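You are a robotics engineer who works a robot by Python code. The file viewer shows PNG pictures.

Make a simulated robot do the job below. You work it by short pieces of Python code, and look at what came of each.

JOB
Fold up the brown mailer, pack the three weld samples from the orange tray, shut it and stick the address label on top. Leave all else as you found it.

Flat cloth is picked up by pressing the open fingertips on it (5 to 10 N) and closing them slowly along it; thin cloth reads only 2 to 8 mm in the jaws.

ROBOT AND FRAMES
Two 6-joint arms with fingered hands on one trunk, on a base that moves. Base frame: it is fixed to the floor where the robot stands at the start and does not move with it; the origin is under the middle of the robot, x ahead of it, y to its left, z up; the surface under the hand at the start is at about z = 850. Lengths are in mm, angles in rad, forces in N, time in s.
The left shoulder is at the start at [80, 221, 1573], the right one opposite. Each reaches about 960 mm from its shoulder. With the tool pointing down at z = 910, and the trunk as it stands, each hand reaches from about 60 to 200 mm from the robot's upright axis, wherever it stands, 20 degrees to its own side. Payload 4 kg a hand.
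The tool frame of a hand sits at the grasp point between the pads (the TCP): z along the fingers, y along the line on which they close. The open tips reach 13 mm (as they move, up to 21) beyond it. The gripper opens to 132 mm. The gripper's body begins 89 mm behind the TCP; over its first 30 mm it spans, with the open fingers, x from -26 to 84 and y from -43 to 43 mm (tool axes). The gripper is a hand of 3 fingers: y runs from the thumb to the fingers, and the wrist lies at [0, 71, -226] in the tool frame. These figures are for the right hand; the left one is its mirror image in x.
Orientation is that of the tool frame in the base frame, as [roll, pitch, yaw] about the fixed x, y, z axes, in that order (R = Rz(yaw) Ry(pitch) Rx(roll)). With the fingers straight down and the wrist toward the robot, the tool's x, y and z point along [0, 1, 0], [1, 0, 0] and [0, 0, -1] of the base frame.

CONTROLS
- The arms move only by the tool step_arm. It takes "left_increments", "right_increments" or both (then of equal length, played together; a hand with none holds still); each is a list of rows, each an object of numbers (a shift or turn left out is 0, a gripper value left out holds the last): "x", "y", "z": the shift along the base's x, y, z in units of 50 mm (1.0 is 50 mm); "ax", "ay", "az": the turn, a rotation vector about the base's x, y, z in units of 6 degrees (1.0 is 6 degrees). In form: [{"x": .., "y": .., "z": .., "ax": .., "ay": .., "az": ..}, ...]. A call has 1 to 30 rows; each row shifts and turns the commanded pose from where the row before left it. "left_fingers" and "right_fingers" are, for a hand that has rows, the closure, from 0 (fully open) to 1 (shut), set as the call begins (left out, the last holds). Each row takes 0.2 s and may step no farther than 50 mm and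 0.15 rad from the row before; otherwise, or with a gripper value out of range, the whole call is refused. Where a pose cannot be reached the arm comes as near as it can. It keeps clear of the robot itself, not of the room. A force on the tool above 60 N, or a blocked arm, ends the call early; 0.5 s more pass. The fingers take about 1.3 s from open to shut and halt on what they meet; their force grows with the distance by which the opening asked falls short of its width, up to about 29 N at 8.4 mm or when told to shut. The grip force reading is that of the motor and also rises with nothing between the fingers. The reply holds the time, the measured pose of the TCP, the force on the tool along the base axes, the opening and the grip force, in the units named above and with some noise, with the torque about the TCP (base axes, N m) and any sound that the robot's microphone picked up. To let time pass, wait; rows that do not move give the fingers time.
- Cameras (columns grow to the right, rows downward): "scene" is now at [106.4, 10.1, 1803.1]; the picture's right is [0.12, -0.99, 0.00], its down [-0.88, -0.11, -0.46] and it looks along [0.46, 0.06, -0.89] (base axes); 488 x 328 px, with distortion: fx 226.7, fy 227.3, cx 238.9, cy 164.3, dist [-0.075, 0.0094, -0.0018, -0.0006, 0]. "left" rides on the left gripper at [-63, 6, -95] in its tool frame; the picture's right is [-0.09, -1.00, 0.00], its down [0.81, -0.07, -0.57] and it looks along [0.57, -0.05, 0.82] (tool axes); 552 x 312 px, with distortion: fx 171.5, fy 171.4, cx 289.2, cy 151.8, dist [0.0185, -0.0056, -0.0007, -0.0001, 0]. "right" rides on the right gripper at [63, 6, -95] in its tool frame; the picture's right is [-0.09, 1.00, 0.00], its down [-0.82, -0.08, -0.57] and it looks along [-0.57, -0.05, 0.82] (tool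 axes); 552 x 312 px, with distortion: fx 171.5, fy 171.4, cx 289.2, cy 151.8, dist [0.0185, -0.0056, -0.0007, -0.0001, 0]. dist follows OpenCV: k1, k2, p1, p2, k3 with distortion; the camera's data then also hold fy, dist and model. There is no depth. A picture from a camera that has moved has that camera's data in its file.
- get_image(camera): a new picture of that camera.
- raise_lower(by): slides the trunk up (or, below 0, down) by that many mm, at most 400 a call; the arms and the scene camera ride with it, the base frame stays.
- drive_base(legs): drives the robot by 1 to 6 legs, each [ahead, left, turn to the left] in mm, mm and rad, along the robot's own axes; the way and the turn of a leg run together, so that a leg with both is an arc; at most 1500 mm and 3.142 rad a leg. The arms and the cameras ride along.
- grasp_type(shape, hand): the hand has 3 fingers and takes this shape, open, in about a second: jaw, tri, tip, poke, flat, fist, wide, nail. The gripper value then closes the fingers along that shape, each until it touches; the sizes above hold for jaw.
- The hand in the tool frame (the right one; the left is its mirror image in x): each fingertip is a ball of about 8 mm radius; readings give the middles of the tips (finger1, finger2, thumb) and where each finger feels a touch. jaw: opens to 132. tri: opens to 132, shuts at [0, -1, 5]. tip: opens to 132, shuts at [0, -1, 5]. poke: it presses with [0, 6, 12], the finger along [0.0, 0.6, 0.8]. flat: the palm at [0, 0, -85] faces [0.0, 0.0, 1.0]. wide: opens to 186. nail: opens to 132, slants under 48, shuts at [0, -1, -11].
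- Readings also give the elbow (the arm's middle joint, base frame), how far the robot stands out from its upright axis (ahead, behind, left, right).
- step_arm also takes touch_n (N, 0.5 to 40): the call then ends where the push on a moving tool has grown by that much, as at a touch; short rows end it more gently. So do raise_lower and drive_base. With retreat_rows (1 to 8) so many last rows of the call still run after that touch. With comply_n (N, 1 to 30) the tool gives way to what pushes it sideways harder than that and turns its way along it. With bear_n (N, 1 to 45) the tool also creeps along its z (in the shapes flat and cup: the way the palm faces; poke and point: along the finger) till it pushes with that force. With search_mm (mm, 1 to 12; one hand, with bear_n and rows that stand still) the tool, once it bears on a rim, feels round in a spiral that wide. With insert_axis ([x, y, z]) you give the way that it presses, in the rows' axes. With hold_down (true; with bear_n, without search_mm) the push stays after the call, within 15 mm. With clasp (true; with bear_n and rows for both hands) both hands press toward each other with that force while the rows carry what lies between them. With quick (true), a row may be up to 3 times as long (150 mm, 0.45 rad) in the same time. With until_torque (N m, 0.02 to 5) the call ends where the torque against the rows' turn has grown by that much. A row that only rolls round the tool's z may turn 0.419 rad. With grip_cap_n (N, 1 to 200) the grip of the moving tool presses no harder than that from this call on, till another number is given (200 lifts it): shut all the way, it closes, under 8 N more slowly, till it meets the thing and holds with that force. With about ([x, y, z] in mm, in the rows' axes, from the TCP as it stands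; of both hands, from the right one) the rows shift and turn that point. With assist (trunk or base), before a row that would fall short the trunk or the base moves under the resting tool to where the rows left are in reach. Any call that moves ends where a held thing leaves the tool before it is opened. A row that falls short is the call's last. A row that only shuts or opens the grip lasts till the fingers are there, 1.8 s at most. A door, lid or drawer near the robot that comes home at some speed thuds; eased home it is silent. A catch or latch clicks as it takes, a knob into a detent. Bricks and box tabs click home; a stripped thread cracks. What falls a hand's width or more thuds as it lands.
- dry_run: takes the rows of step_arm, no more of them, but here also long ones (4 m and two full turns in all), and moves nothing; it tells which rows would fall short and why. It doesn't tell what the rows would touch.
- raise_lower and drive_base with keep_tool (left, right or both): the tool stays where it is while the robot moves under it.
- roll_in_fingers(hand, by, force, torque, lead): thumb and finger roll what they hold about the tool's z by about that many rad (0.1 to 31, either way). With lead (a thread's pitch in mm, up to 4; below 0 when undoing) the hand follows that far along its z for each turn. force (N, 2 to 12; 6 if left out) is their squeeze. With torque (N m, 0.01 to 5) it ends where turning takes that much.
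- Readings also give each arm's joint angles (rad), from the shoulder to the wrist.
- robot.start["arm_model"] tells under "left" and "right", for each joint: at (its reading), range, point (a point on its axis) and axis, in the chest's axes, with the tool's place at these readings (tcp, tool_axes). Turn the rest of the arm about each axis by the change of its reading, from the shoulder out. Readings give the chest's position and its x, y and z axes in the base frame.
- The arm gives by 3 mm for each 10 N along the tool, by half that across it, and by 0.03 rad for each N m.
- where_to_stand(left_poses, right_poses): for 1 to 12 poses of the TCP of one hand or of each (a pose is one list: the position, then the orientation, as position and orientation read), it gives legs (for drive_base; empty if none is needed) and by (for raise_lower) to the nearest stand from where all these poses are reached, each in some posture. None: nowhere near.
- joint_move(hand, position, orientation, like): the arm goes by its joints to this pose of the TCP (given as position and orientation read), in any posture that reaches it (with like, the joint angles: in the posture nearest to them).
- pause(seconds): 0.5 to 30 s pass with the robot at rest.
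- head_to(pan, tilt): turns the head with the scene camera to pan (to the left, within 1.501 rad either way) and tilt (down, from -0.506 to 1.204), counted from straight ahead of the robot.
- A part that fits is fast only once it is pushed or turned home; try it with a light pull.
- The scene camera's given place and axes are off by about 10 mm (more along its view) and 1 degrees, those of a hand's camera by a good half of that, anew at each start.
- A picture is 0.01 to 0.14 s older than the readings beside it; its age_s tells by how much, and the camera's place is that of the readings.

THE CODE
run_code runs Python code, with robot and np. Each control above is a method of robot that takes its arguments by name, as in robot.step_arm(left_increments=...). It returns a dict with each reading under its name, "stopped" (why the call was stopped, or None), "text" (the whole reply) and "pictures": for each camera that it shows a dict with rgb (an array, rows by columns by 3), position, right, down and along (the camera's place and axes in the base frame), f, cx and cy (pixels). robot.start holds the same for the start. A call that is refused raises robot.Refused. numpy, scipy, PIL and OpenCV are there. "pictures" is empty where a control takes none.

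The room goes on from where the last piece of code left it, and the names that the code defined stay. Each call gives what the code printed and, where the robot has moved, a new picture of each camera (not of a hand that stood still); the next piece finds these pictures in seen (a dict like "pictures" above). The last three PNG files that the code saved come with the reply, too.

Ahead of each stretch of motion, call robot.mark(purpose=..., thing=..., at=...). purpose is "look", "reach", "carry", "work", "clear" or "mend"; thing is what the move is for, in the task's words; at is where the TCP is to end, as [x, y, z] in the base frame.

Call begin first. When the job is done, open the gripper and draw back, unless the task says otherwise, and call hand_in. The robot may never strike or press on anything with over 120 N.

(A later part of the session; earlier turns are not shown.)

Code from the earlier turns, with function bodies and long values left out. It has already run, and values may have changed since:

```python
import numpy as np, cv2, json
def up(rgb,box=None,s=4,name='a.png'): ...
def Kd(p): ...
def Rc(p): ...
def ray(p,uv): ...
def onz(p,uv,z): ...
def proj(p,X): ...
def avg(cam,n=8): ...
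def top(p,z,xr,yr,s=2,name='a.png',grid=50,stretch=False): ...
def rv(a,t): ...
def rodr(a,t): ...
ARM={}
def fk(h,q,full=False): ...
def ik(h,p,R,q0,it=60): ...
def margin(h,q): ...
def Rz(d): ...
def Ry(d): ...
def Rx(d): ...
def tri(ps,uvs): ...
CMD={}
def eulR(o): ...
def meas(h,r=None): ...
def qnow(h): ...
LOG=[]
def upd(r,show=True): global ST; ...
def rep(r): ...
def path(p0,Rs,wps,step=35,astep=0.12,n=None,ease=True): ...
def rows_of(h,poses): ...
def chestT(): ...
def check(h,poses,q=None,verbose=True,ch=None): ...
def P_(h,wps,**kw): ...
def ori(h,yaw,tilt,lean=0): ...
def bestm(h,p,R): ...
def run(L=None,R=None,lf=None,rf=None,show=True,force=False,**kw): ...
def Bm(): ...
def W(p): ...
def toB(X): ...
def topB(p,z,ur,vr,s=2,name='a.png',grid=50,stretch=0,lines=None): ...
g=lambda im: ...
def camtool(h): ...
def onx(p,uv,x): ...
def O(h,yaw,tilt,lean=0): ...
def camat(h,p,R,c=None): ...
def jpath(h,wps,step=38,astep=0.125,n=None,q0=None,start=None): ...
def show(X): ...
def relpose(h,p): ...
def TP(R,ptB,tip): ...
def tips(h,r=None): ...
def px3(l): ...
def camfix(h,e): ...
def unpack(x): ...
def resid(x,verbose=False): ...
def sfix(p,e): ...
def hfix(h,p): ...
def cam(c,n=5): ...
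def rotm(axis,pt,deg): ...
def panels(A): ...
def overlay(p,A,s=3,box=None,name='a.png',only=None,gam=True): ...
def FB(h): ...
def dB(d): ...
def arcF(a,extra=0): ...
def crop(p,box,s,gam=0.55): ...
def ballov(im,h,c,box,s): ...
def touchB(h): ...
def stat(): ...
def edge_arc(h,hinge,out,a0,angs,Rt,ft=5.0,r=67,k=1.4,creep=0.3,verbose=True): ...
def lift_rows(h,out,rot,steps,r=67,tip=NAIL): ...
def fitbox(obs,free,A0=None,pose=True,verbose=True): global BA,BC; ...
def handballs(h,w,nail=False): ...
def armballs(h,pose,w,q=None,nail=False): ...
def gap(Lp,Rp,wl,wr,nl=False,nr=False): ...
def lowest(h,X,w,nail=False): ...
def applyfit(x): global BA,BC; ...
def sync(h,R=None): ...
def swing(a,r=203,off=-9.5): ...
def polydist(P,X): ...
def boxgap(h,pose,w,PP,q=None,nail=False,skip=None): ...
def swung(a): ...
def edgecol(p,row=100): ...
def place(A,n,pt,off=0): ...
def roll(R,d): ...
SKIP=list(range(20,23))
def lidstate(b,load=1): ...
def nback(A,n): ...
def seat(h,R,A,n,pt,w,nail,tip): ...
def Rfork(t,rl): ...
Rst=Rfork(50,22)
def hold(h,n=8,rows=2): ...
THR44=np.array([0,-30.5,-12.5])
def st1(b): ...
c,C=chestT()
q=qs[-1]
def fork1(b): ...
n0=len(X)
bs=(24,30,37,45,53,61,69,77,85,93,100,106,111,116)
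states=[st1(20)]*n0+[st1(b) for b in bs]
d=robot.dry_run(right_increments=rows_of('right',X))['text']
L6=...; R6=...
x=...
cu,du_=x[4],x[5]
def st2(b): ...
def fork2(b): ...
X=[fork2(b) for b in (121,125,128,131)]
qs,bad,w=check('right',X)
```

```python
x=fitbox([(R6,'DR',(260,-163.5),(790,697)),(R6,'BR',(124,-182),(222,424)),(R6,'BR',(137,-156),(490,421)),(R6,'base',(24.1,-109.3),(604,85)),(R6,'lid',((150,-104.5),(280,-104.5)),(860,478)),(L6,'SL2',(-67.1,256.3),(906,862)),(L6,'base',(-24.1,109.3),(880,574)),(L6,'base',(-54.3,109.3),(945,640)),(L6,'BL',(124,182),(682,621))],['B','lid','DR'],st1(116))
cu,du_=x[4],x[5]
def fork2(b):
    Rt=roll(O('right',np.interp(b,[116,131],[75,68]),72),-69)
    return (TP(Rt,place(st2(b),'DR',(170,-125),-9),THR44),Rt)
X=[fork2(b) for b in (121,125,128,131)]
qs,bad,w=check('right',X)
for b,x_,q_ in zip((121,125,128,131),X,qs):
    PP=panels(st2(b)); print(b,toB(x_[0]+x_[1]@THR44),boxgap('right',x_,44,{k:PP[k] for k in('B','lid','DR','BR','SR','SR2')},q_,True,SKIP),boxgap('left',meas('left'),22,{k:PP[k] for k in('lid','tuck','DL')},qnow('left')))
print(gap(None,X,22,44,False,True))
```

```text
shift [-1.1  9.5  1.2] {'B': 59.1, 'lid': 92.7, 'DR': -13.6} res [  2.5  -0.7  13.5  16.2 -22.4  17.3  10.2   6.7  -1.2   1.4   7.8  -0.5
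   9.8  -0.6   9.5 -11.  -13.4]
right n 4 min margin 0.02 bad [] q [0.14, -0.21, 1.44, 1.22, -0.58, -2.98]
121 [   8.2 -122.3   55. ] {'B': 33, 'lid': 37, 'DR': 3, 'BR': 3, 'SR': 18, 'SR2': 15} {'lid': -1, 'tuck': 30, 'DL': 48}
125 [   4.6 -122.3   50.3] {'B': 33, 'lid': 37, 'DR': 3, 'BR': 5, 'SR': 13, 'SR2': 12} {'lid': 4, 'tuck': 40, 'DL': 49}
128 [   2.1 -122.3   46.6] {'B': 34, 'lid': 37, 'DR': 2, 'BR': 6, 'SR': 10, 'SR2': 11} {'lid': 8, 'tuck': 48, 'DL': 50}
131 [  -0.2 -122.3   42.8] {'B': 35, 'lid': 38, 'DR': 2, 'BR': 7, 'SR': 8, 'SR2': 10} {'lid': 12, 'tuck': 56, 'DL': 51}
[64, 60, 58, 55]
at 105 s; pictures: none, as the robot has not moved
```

```python
x=fitbox([(R6,'DR',(205,-163),(790,697)),(R6,'BR',(124,-182),(222,424)),(R6,'BR',(137,-156),(490,421)),(R6,'base',(24.1,-109.3),(604,85)),(R6,'lid',((150,-104.5),(280,-104.5)),(860,478)),(R6,'DR',((205,-163),(260,-163.5)),(985,862)),(L6,'SL2',(-67.1,256.3),(906,862)),(L6,'base',(-24.1,109.3),(880,574)),(L6,'base',(-54.3,109.3),(945,640)),(L6,'BL',(124,182),(682,621))],['B','lid','DR'],st1(116))
cu,du_=x[4],x[5]
X=[fork2(b) for b in (121,125,128,131)]
qs,bad,w=check('right',X)
for b,x_,q_ in zip((121,125,128,131),X,qs):
    PP=panels(st2(b)); print(b,toB(x_[0]+x_[1]@THR44),boxgap('right',x_,44,{k:PP[k] for k in('B','lid','DR','BR','SR','SR2')},q_,True,SKIP),boxgap('left',meas('left'),22,{k:PP[k] for k in('lid','tuck','DL')},qnow('left')))
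print(gap(None,X,22,44,False,True))
if 110<x[3]<124 and 0<cu<15 and not bad:
    robot.mark(purpose='work',thing='back wall of the mailer',at=X[-1][0].tolist())
    r=run(R=X); stat()
    R7=cam('right'); overlay(R7,st2(131),name='a.png')
    back=[fork2(125),fork1(116),fork1(106),fork1(97),fork1(89)]
    r=run(R=back); stat()
    R6=cam('right'); L6=cam('left'); overlay(R6,dict(B=90),name='b.png'); overlay(L6,dict(B=90),name='c.png')
```

```text
shift [-3.4 -2.1 -1. ] {'B': 116.3, 'lid': 7.7, 'DR': 1.0} res [-3.3 -1.7 -1.  -1.5 -0.  -0.3  0.8 -3.1 -1.   0.9 -1.4 -0.1 -0.6  1.5
 -0.2  1.7 -0.6 -0. ]
right n 4 min margin 0.17 bad [] q [0.15, -0.21, 1.55, 1.08, -0.63, -2.81]
121 [  28.2 -125.2   86.5] {'B': 39, 'lid': 0, 'DR': 1, 'BR': 19, 'SR': 48, 'SR2': 46} {'lid': 32, 'tuck': 21, 'DL': 57}
125 [  22.4 -125.2   83.1] {'B': 39, 'lid': -4, 'DR': -2, 'BR': 19, 'SR': 44, 'SR2': 43} {'lid': 22, 'tuck': 4, 'DL': 51}
128 [  18.1 -125.2   80.3] {'B': 39, 'lid': -7, 'DR': -5, 'BR': 18, 'SR': 41, 'SR2': 40} {'lid': 14, 'tuck': -6, 'DL': 47}
131 [  14.1 -125.2   77.3] {'B': 39, 'lid': -9, 'DR': -10, 'BR': 18, 'SR': 38, 'SR2': 37} {'lid': 7, 'tuck': -14, 'DL': 44}
[76, 70, 66, 63]
t=106.4 stop=None
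 l p=[413.2, 178.7, 879.8] F=[-1.2, 0.7, 15.3] T=[-0.06, 0.16, -0.01] w=22.4 g=0.0
 r p=[505.9, 70.9, 933.6] F=[3.6, 0.0, 1.6] T=[0.1, -0.17, 0.08] w=44.4 g=0.0
  left_still pressing with: 16
  left_touch: [None, None, [0.0, -27.1, 8.4]]
  right_touch: [None, [-19.6, 26.3, -88.8], [5.4, -29.0, -10.7]]
  right joints allow a turn about the tool's z of: [2.618, 0.0]
   right off [ 0.2 -1.6 -0.1] rot [ 0.  -0.2 -0.3]
left tips [[-19.1, 26.0, 41.7], [-19.2, 50.1, 40.6], [-45.3, 37.7, 12.3]] F_B [-0.7  1.2 15.3] touch [None, None, [-46.1, 37.4, 3.7]]
right tips [[-41.1, -99.7, 86.4], [-30.4, -95.9, 108.7], [15.2, -126.7, 76.4]] F_B [ 3.1 -1.8  1.6] touch [None, [-52.4, -165.4, 137.4], [10.4, -125.2, 72.4]]
t=108.5 stop=None
 l p=[413.0, 178.5, 880.1] F=[-3.2, 0.7, 17.5] T=[-0.06, 0.25, 0.0] w=20.6 g=0.1
 r p=[561.0, 96.4, 958.6] F=[0.8, 0.5, 0.6] T=[-0.02, 0.0, 0.02] w=43.6 g=0.1
  left_still pressing with: 16
  left_touch: [None, None, [0.0, -27.5, 10.2]]
  right_touch: [None, None, [5.4, -25.1, -12.0]]
  right joints allow a turn about the tool's z of: [1.92, -0.349]
   right off [-0.1 -2.4 -1.6] rot [-0.3 -0.  -0.5]
left tips [[-19.3, 25.9, 42.0], [-19.4, 50.0, 40.8], [-45.6, 37.6, 12.6]] F_B [-2.4  2.2 17.5] touch [None, None, [-45.3, 37.4, 2.6]]
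right tips [[21.2, -107.3, 120.1], [36.9, -101.4, 138.7], [74.2, -128.5, 97.0]] F_B [0.9 0.  0.6] touch [None, None, [66.5, -128.6, 96.5]]
at 109 s; pictures: scene, right, a.png, b.png, c.png
```

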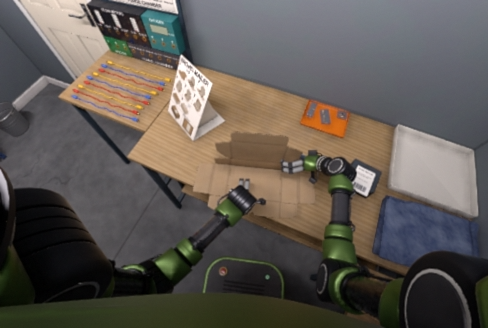

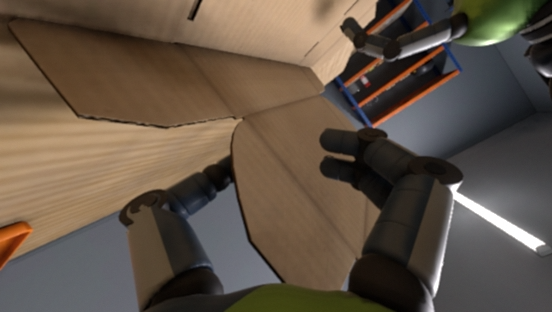

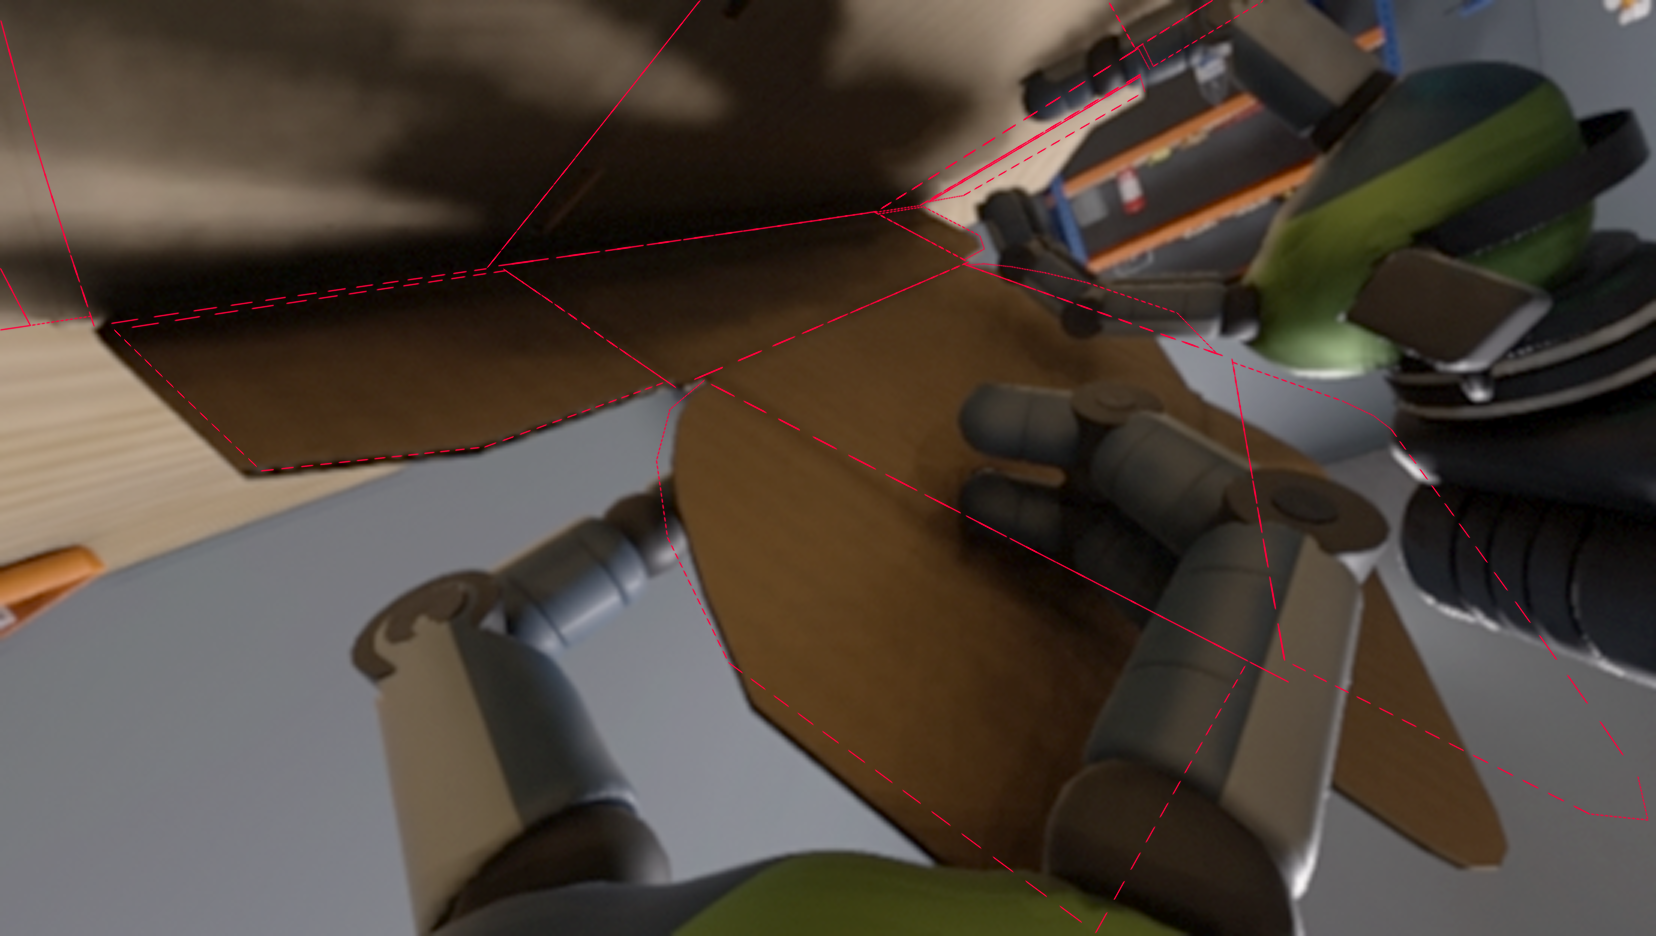

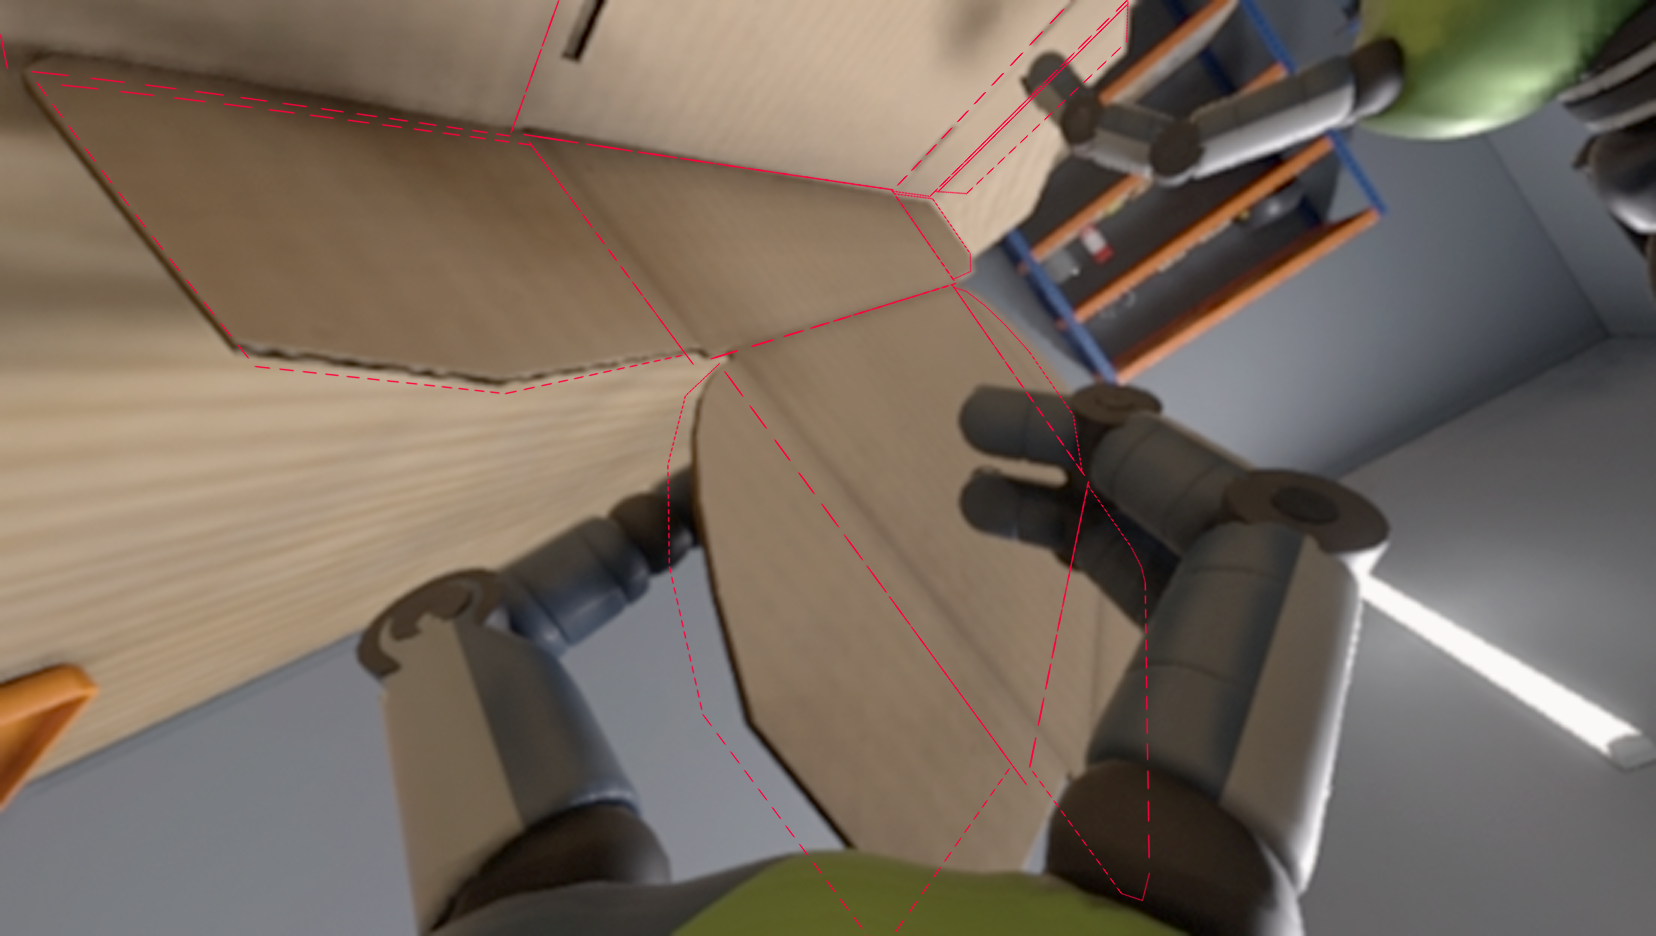

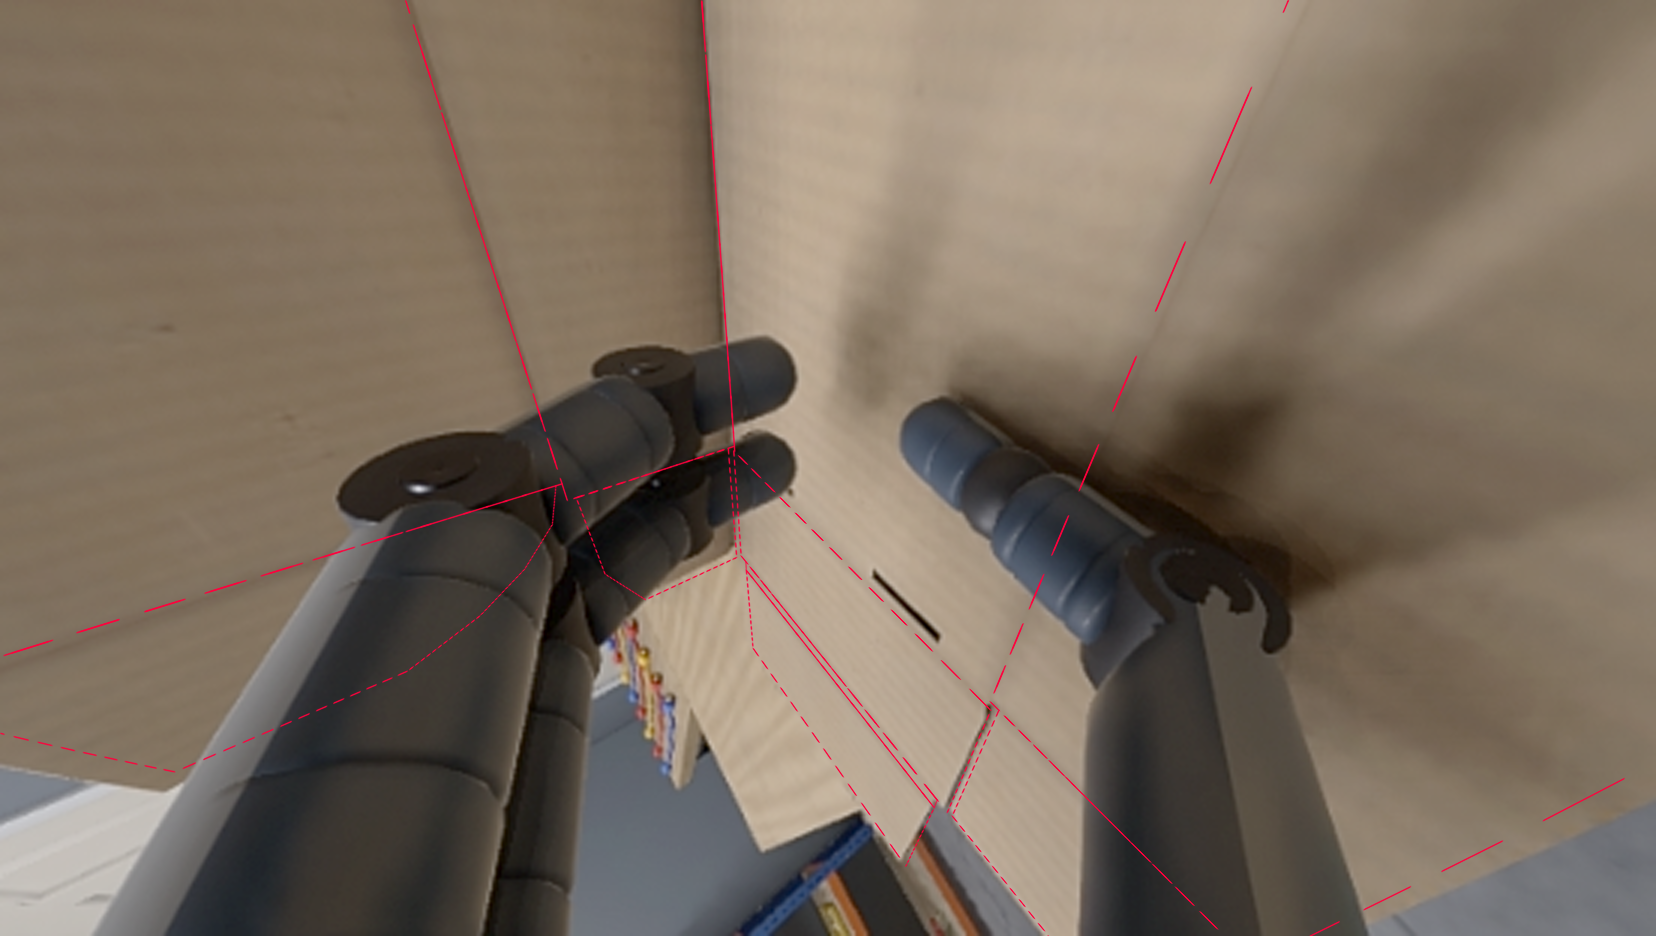

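```python
stat()
ps=cam('scene'); pl=cam('left'); pr=cam('right')
A={'B':90,'lid':5}
overlay(ps,A,s=4,name='a.png'); overlay(pl,A,name='b.png'); overlay(pr,A,name='c.png')
```

```text
left tips [[-19.3, 25.9, 42.0], [-19.4, 50.0, 40.8], [-45.6, 37.6, 12.6]] F_B [-2.4  2.2 17.5] touch [None, None, [-45.3, 37.4, 2.6]]
right tips [[21.2, -107.3, 120.1], [36.9, -101.4, 138.7], [74.2, -128.5, 97.0]] F_B [0.9 0.  0.6] touch [None, None, [66.5, -128.6, 96.5]]
at 109 s; pictures: a.png, b.png, c.png
```

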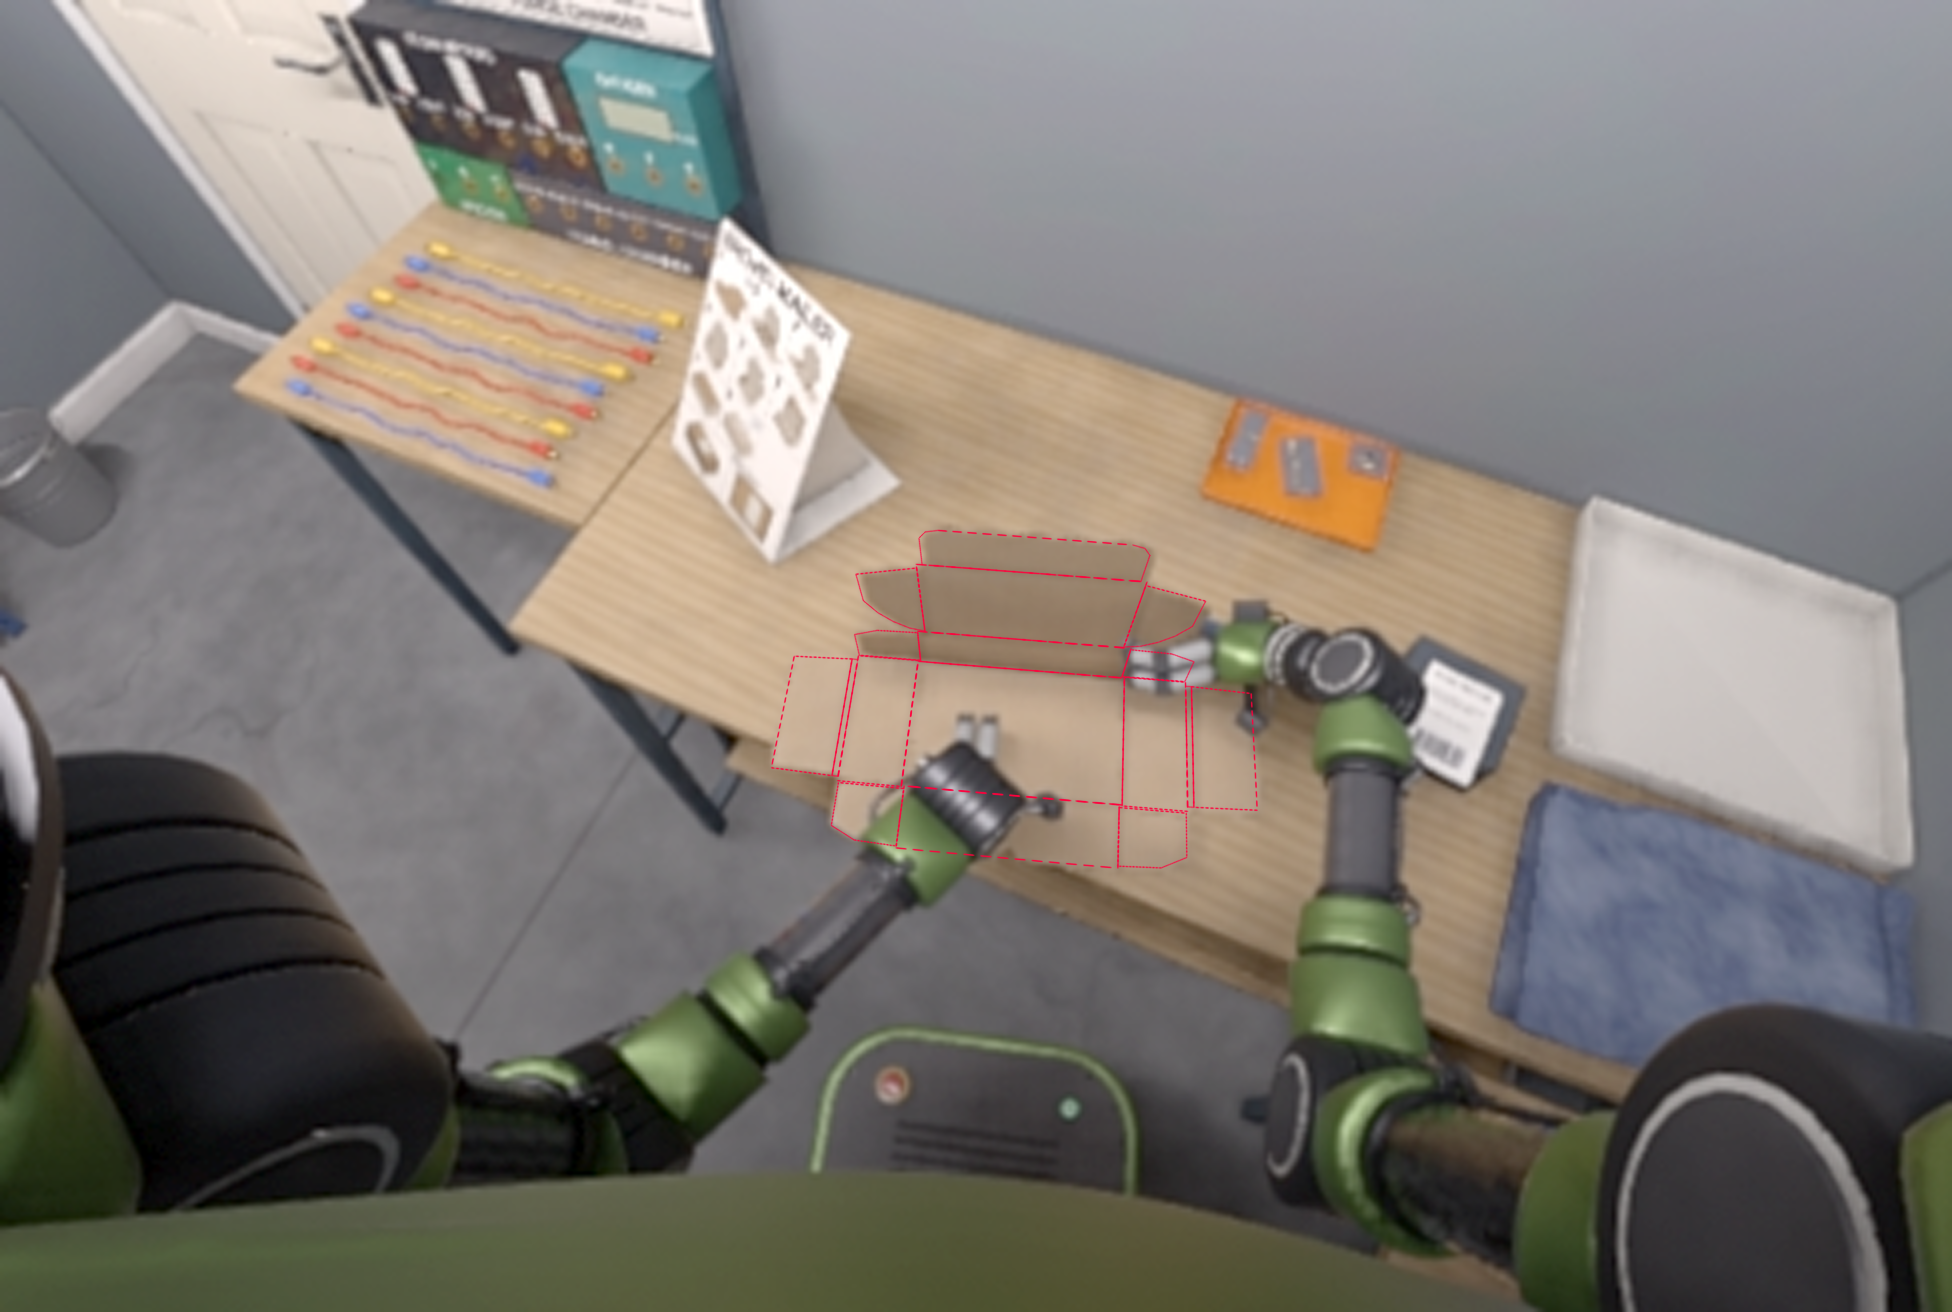

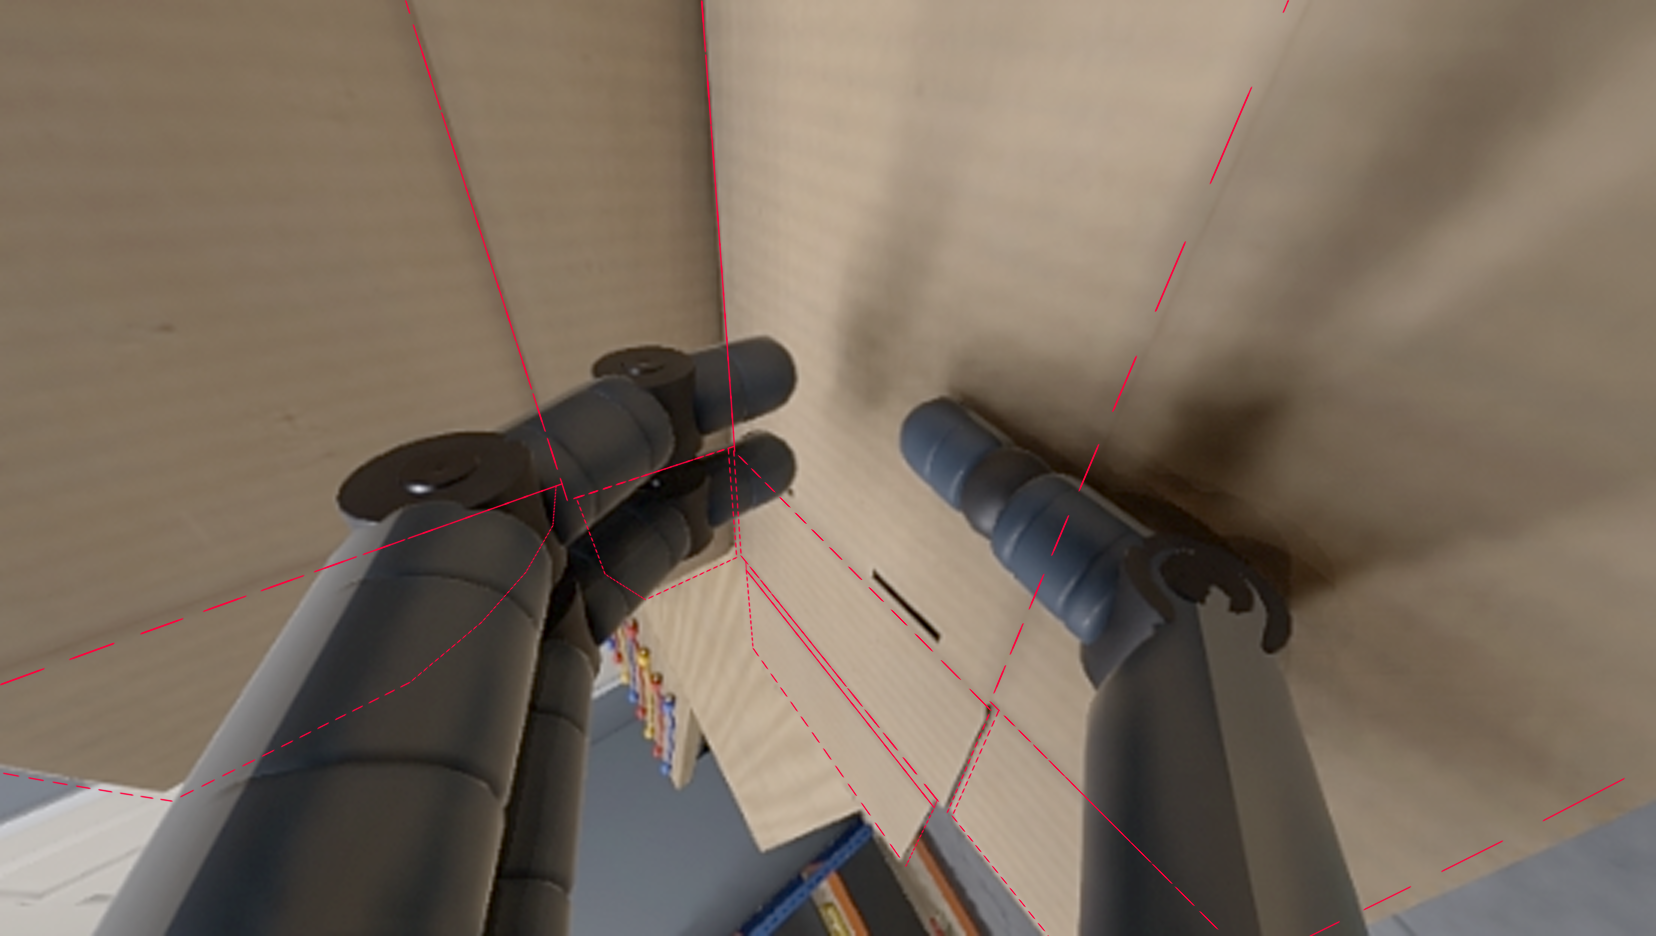

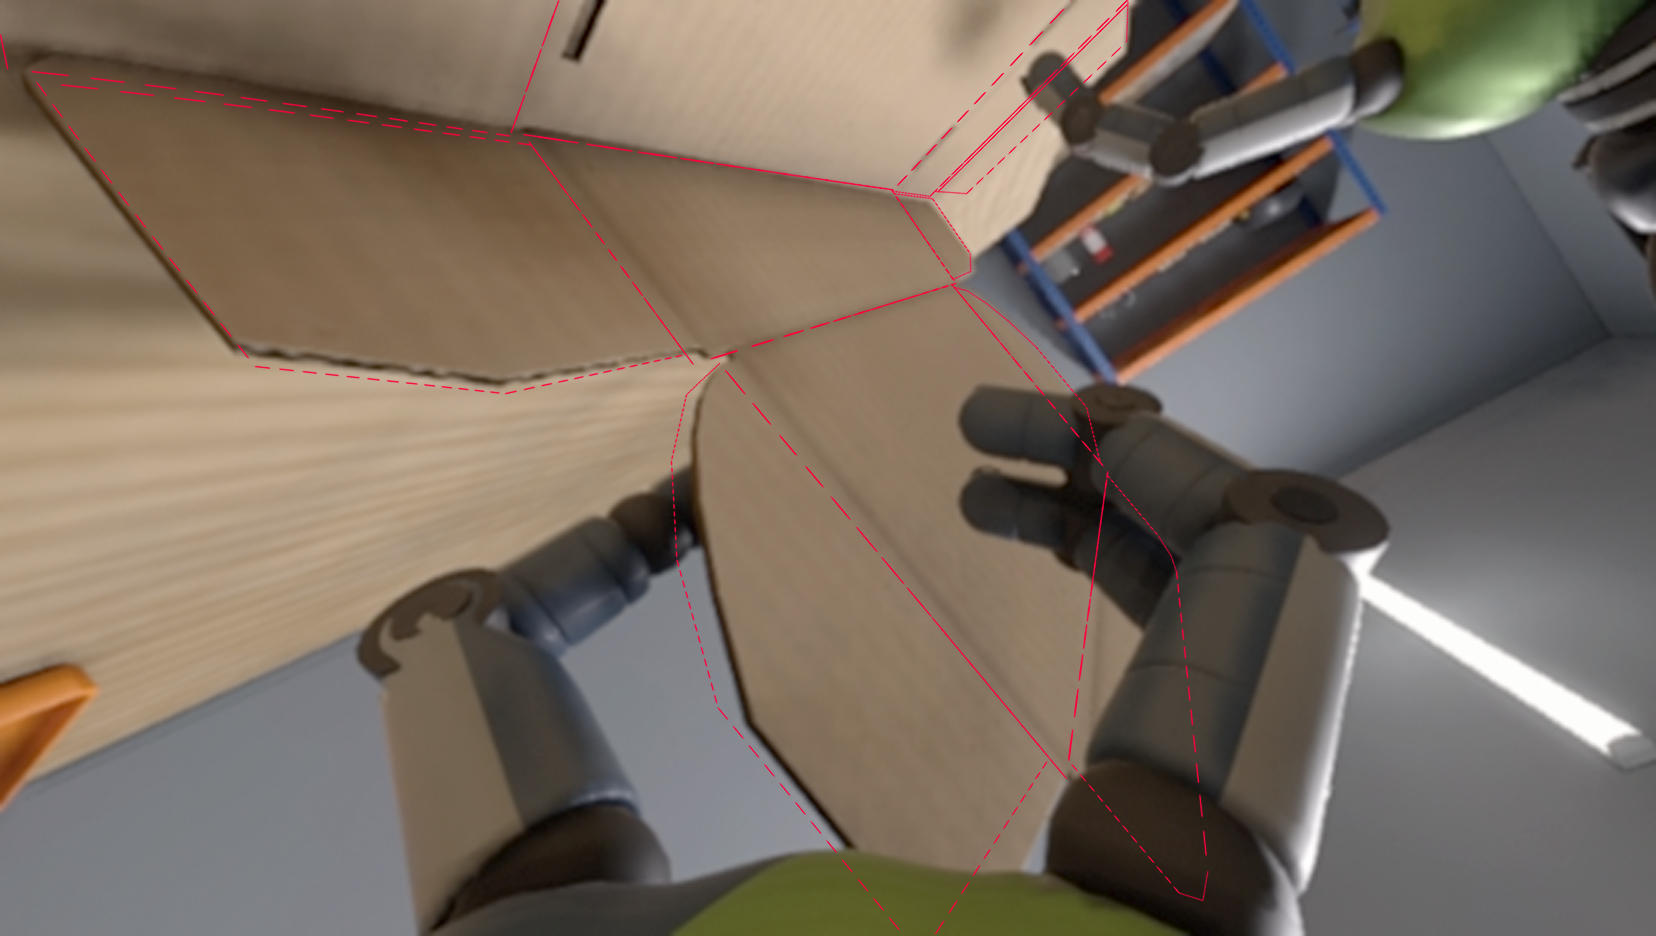

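```python
X=[fork1(b) for b in (85,81,77)]
check('right',X)
robot.mark(purpose='work',thing='back wall of the mailer (ease it back)',at=X[-1][0].tolist())
r=run(R=X+[X[-1]]*2); stat()
pr=cam('right',3); pl=cam('left',3)
A={'B':78,'lid':5,'DR':8}
overlay(pl,A,name='b.png'); overlay(pr,A,name='c.png')
```

```text
right n 3 min margin 0.65 bad [] q [0.1, 0.12, 1.42, 0.57, -1.04, -2.26]
t=109.6 stop=None
 l p=[413.6, 178.8, 879.9] F=[-2.4, 0.4, 16.2] T=[-0.02, 0.22, -0.03] w=22.9 g=0.0
 r p=[580.7, 110.7, 958.7] F=[0.4, 0.1, -0.2] T=[-0.01, 0.04, 0.04] w=44.9 g=0.1
  left_mean force: [-2.04, 0.74, 16.73]
  left_still pressing with: 16
  left_touch: [None, None, [-0.1, -27.1, 9.1]]
  right_mean force: [0.73, 0.25, -0.24]
  right_touch: [None, None, [4.7, -23.5, -13.8]]
  right joints allow a turn about the tool's z of: [1.92, -0.524]
   right off [ 0.7  0.5 -0.6] rot [-0.3 -0.4 -0.3]
left tips [[-18.7, 25.9, 41.8], [-18.7, 50.0, 40.6], [-44.9, 37.5, 12.4]] F_B [-1.9  1.5 16.2] touch [None, None, [-45.2, 37.2, 3.4]]
right tips [[46.8, -103.7, 123.6], [64.5, -97.4, 140.2], [97.0, -127.3, 96.1]] F_B [ 0.4 -0.1 -0.2] touch [None, None, [88.2, -127.0, 98.3]]
at 110 s; pictures: scene, right, b.png, c.png
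```

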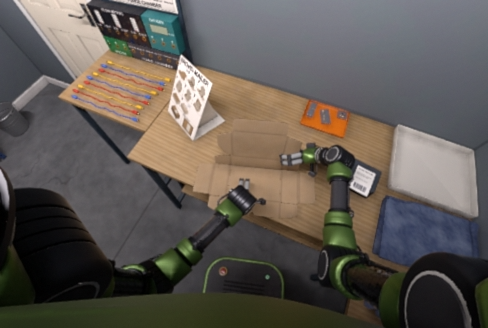

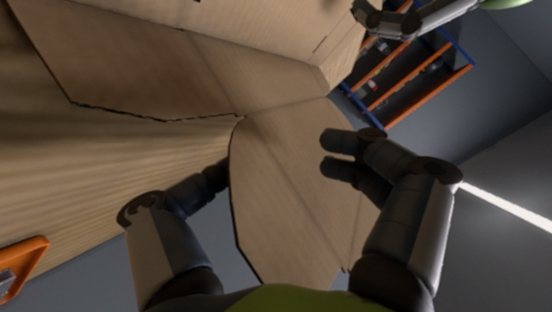

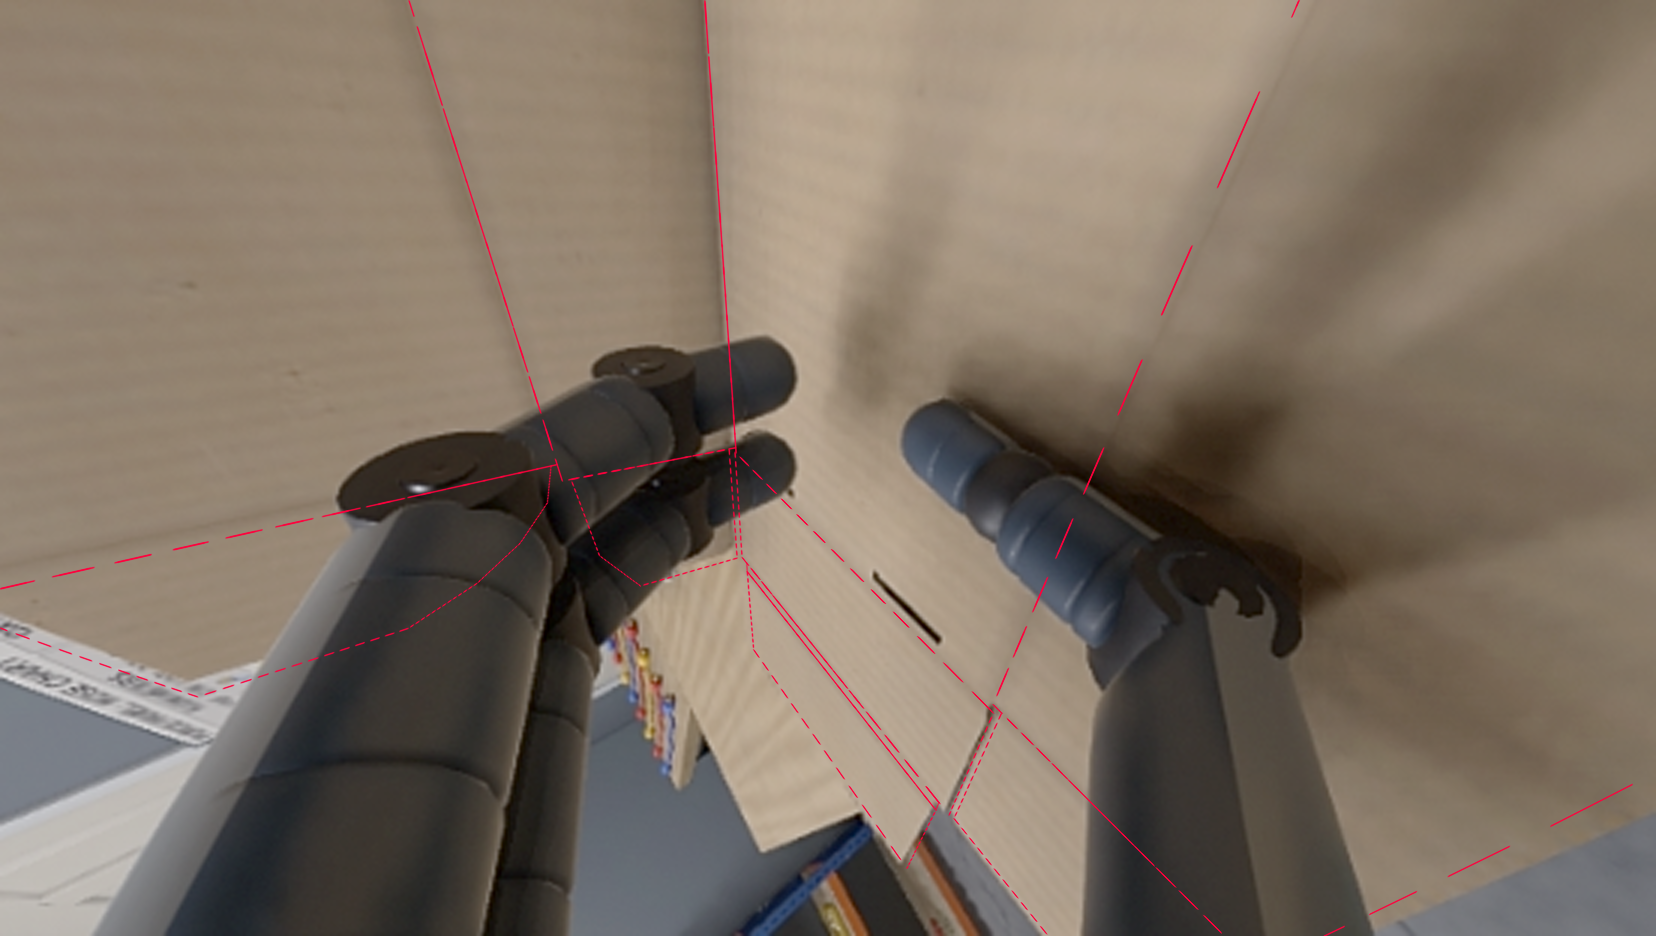

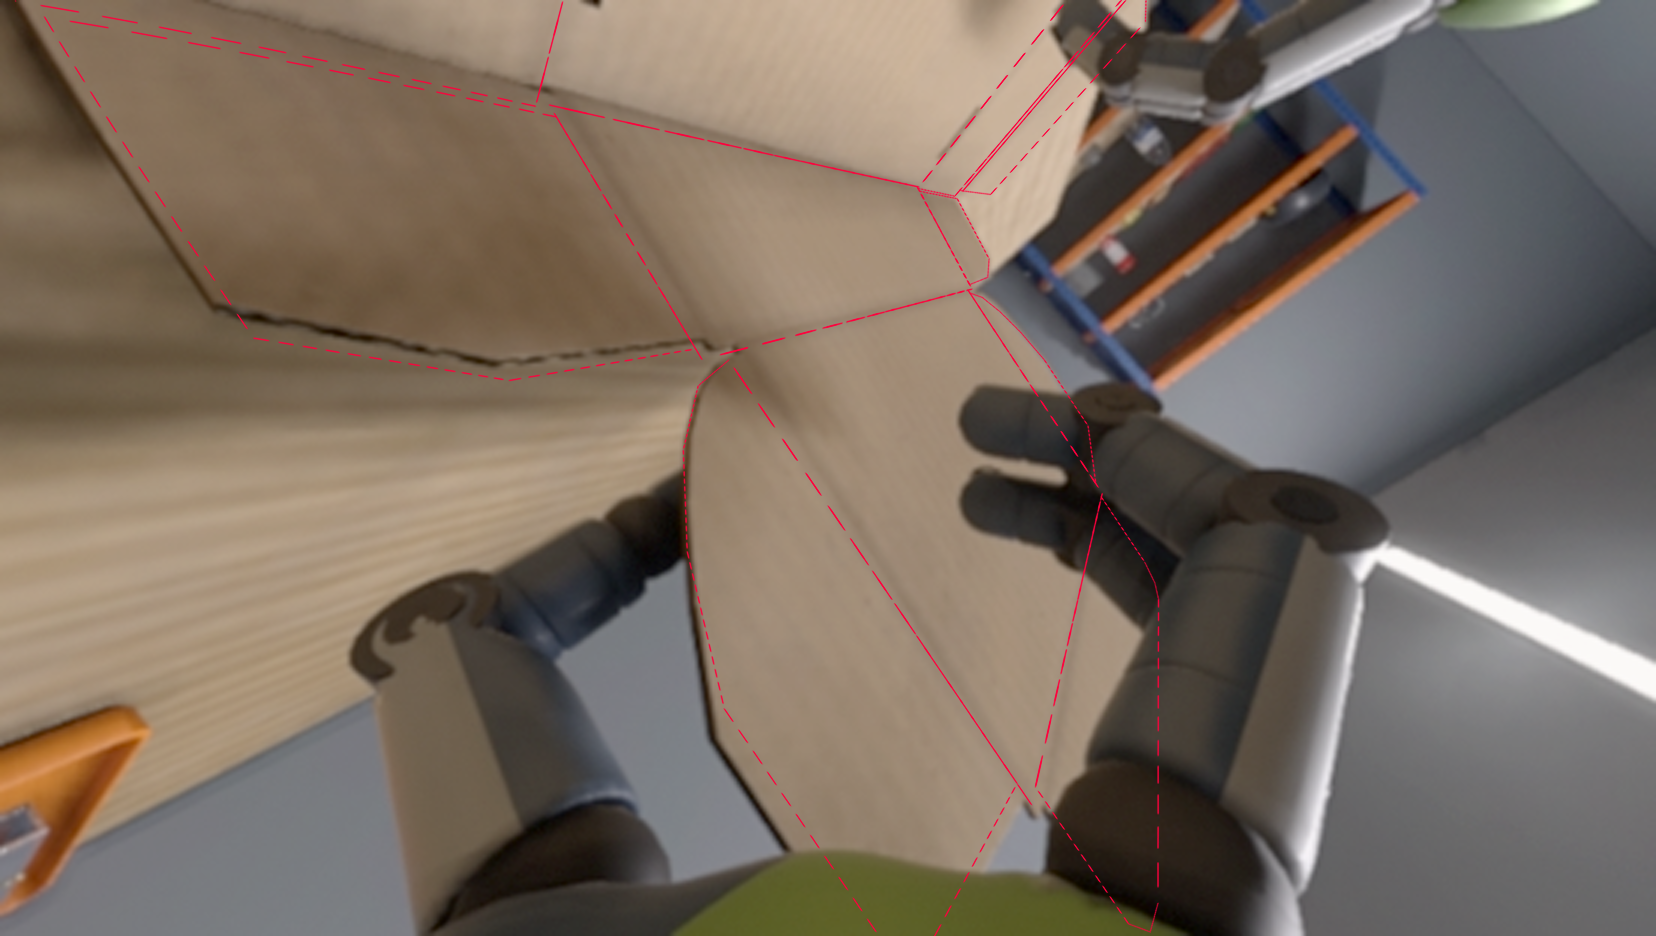

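```python
print(handballs('right',0,True).round(0).tolist())
print(ARM['right']['rng'], ARM['left']['rng'])
print([ (l.get('clock'),l.get('right_mean force')) for l in LOG[-14:]])
print(toB(armballs('left',CMD['left'],22)[:,:3]).round().tolist())
```

```text
[[-12.0, 8.0, -10.0, 8.0], [-12.0, 15.0, -18.0, 9.0], [-12.0, 21.0, -27.0, 10.0], [-12.0, 27.0, -35.0, 11.0], [-12.0, 33.0, -44.0, 12.0], [-12.0, 39.0, -52.0, 13.0], [-12.0, 39.0, -52.0, 13.0], [-12.0, 36.0, -71.0, 13.0], [-12.0, 33.0, -91.0, 14.0], [-12.0, 30.0, -110.0, 14.0], [12.0, 8.0, -10.0, 8.0], [12.0, 15.0, -18.0, 9.0], [12.0, 21.0, -27.0, 10.0], [12.0, 27.0, -35.0, 11.0], [12.0, 33.0, -44.0, 12.0], [12.0, 39.0, -52.0, 13.0], [12.0, 39.0, -52.0, 13.0], [12.0, 36.0, -71.0, 13.0], [12.0, 33.0, -91.0, 14.0], [12.0, 30.0, -110.0, 14.0], [0.0, -8.0, -13.0, 8.0], [0.0, -16.0, -21.0, 9.0], [0.0, -24.0, -28.0, 10.0], [0.0, -31.0, -36.0, 11.0], [0.0, -39.0, -44.0, 12.0], [0.0, -46.0, -52.0, 13.0], [0.0, -46.0, -52.0, 13.0], [0.0, -41.0, -71.0, 13.0], [0.0, -37.0, -91.0, 14.0], [0.0, -32.0, -110.0, 14.0], [0.0, -18.0, -115.0, 28.0], [0.0, -8.0, -140.0, 30.0], [0.0, 18.0, -115.0, 28.0], [0.0, 28.0, -140.0, 30.0], [0.0, 35.0, -170.0, 38.0], [0.0, 55.0, -200.0, 42.0], [66.0, 6.0, -100.0, 20.0], [42.0, 10.0, -118.0, 14.0]]
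[[-1.9  1.9]
 [-1.2  2.2]
 [ 0.   2.6]
 [-2.9  2.9]
 [-2.   2. ]
 [-3.   3. ]] [[-1.9  1.9]
 [-1.2  2.2]
 [ 0.   2.6]
 [-2.9  2.9]
 [-2.   2. ]
 [-3.   3. ]]
[(83.2, None), (84.3, None), (85.2, None), (86.2, None), (87.8, None), (94.8, None), (96.2, None), (97.9, None), (99.0, [-0.05, -0.29, -0.27]), (101.4, None), (104.9, None), (106.4, None), (108.5, None), (109.6, [0.73, 0.25, -0.24])]
[[-20.0, 26.0, 38.0], [-25.0, 26.0, 48.0], [-31.0, 26.0, 58.0], [-36.0, 26.0, 68.0], [-41.0, 26.0, 78.0], [-47.0, 26.0, 88.0], [-47.0, 26.0, 88.0], [-65.0, 26.0, 99.0], [-83.0, 26.0, 110.0], [-101.0, 26.0, 121.0], [-20.0, 50.0, 38.0], [-25.0, 50.0, 48.0], [-31.0, 50.0, 58.0], [-36.0, 50.0, 68.0], [-41.0, 50.0, 78.0], [-47.0, 50.0, 87.0], [-47.0, 50.0, 87.0], [-65.0, 50.0, 99.0], [-83.0, 50.0, 110.0], [-101.0, 50.0, 121.0], [-46.0, 38.0, 9.0], [-56.0, 38.0, 11.0], [-67.0, 38.0, 14.0], [-77.0, 38.0, 16.0], [-87.0, 38.0, 19.0], [-98.0, 38.0, 21.0], [-98.0, 38.0, 21.0], [-112.0, 38.0, 38.0], [-126.0, 38.0, 56.0], [-141.0, 38.0, 73.0], [-136.0, 38.0, 87.0], [-148.0, 38.0, 111.0], [-112.0, 38.0, 115.0], [-125.0, 38.0, 138.0], [-144.0, 38.0, 163.0], [-154.0, 38.0, 198.0], [-109.0, -28.0, 96.0], [-120.0, -4.0, 111.0]]
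at 110 s; pictures: none, as the robot has not moved
```

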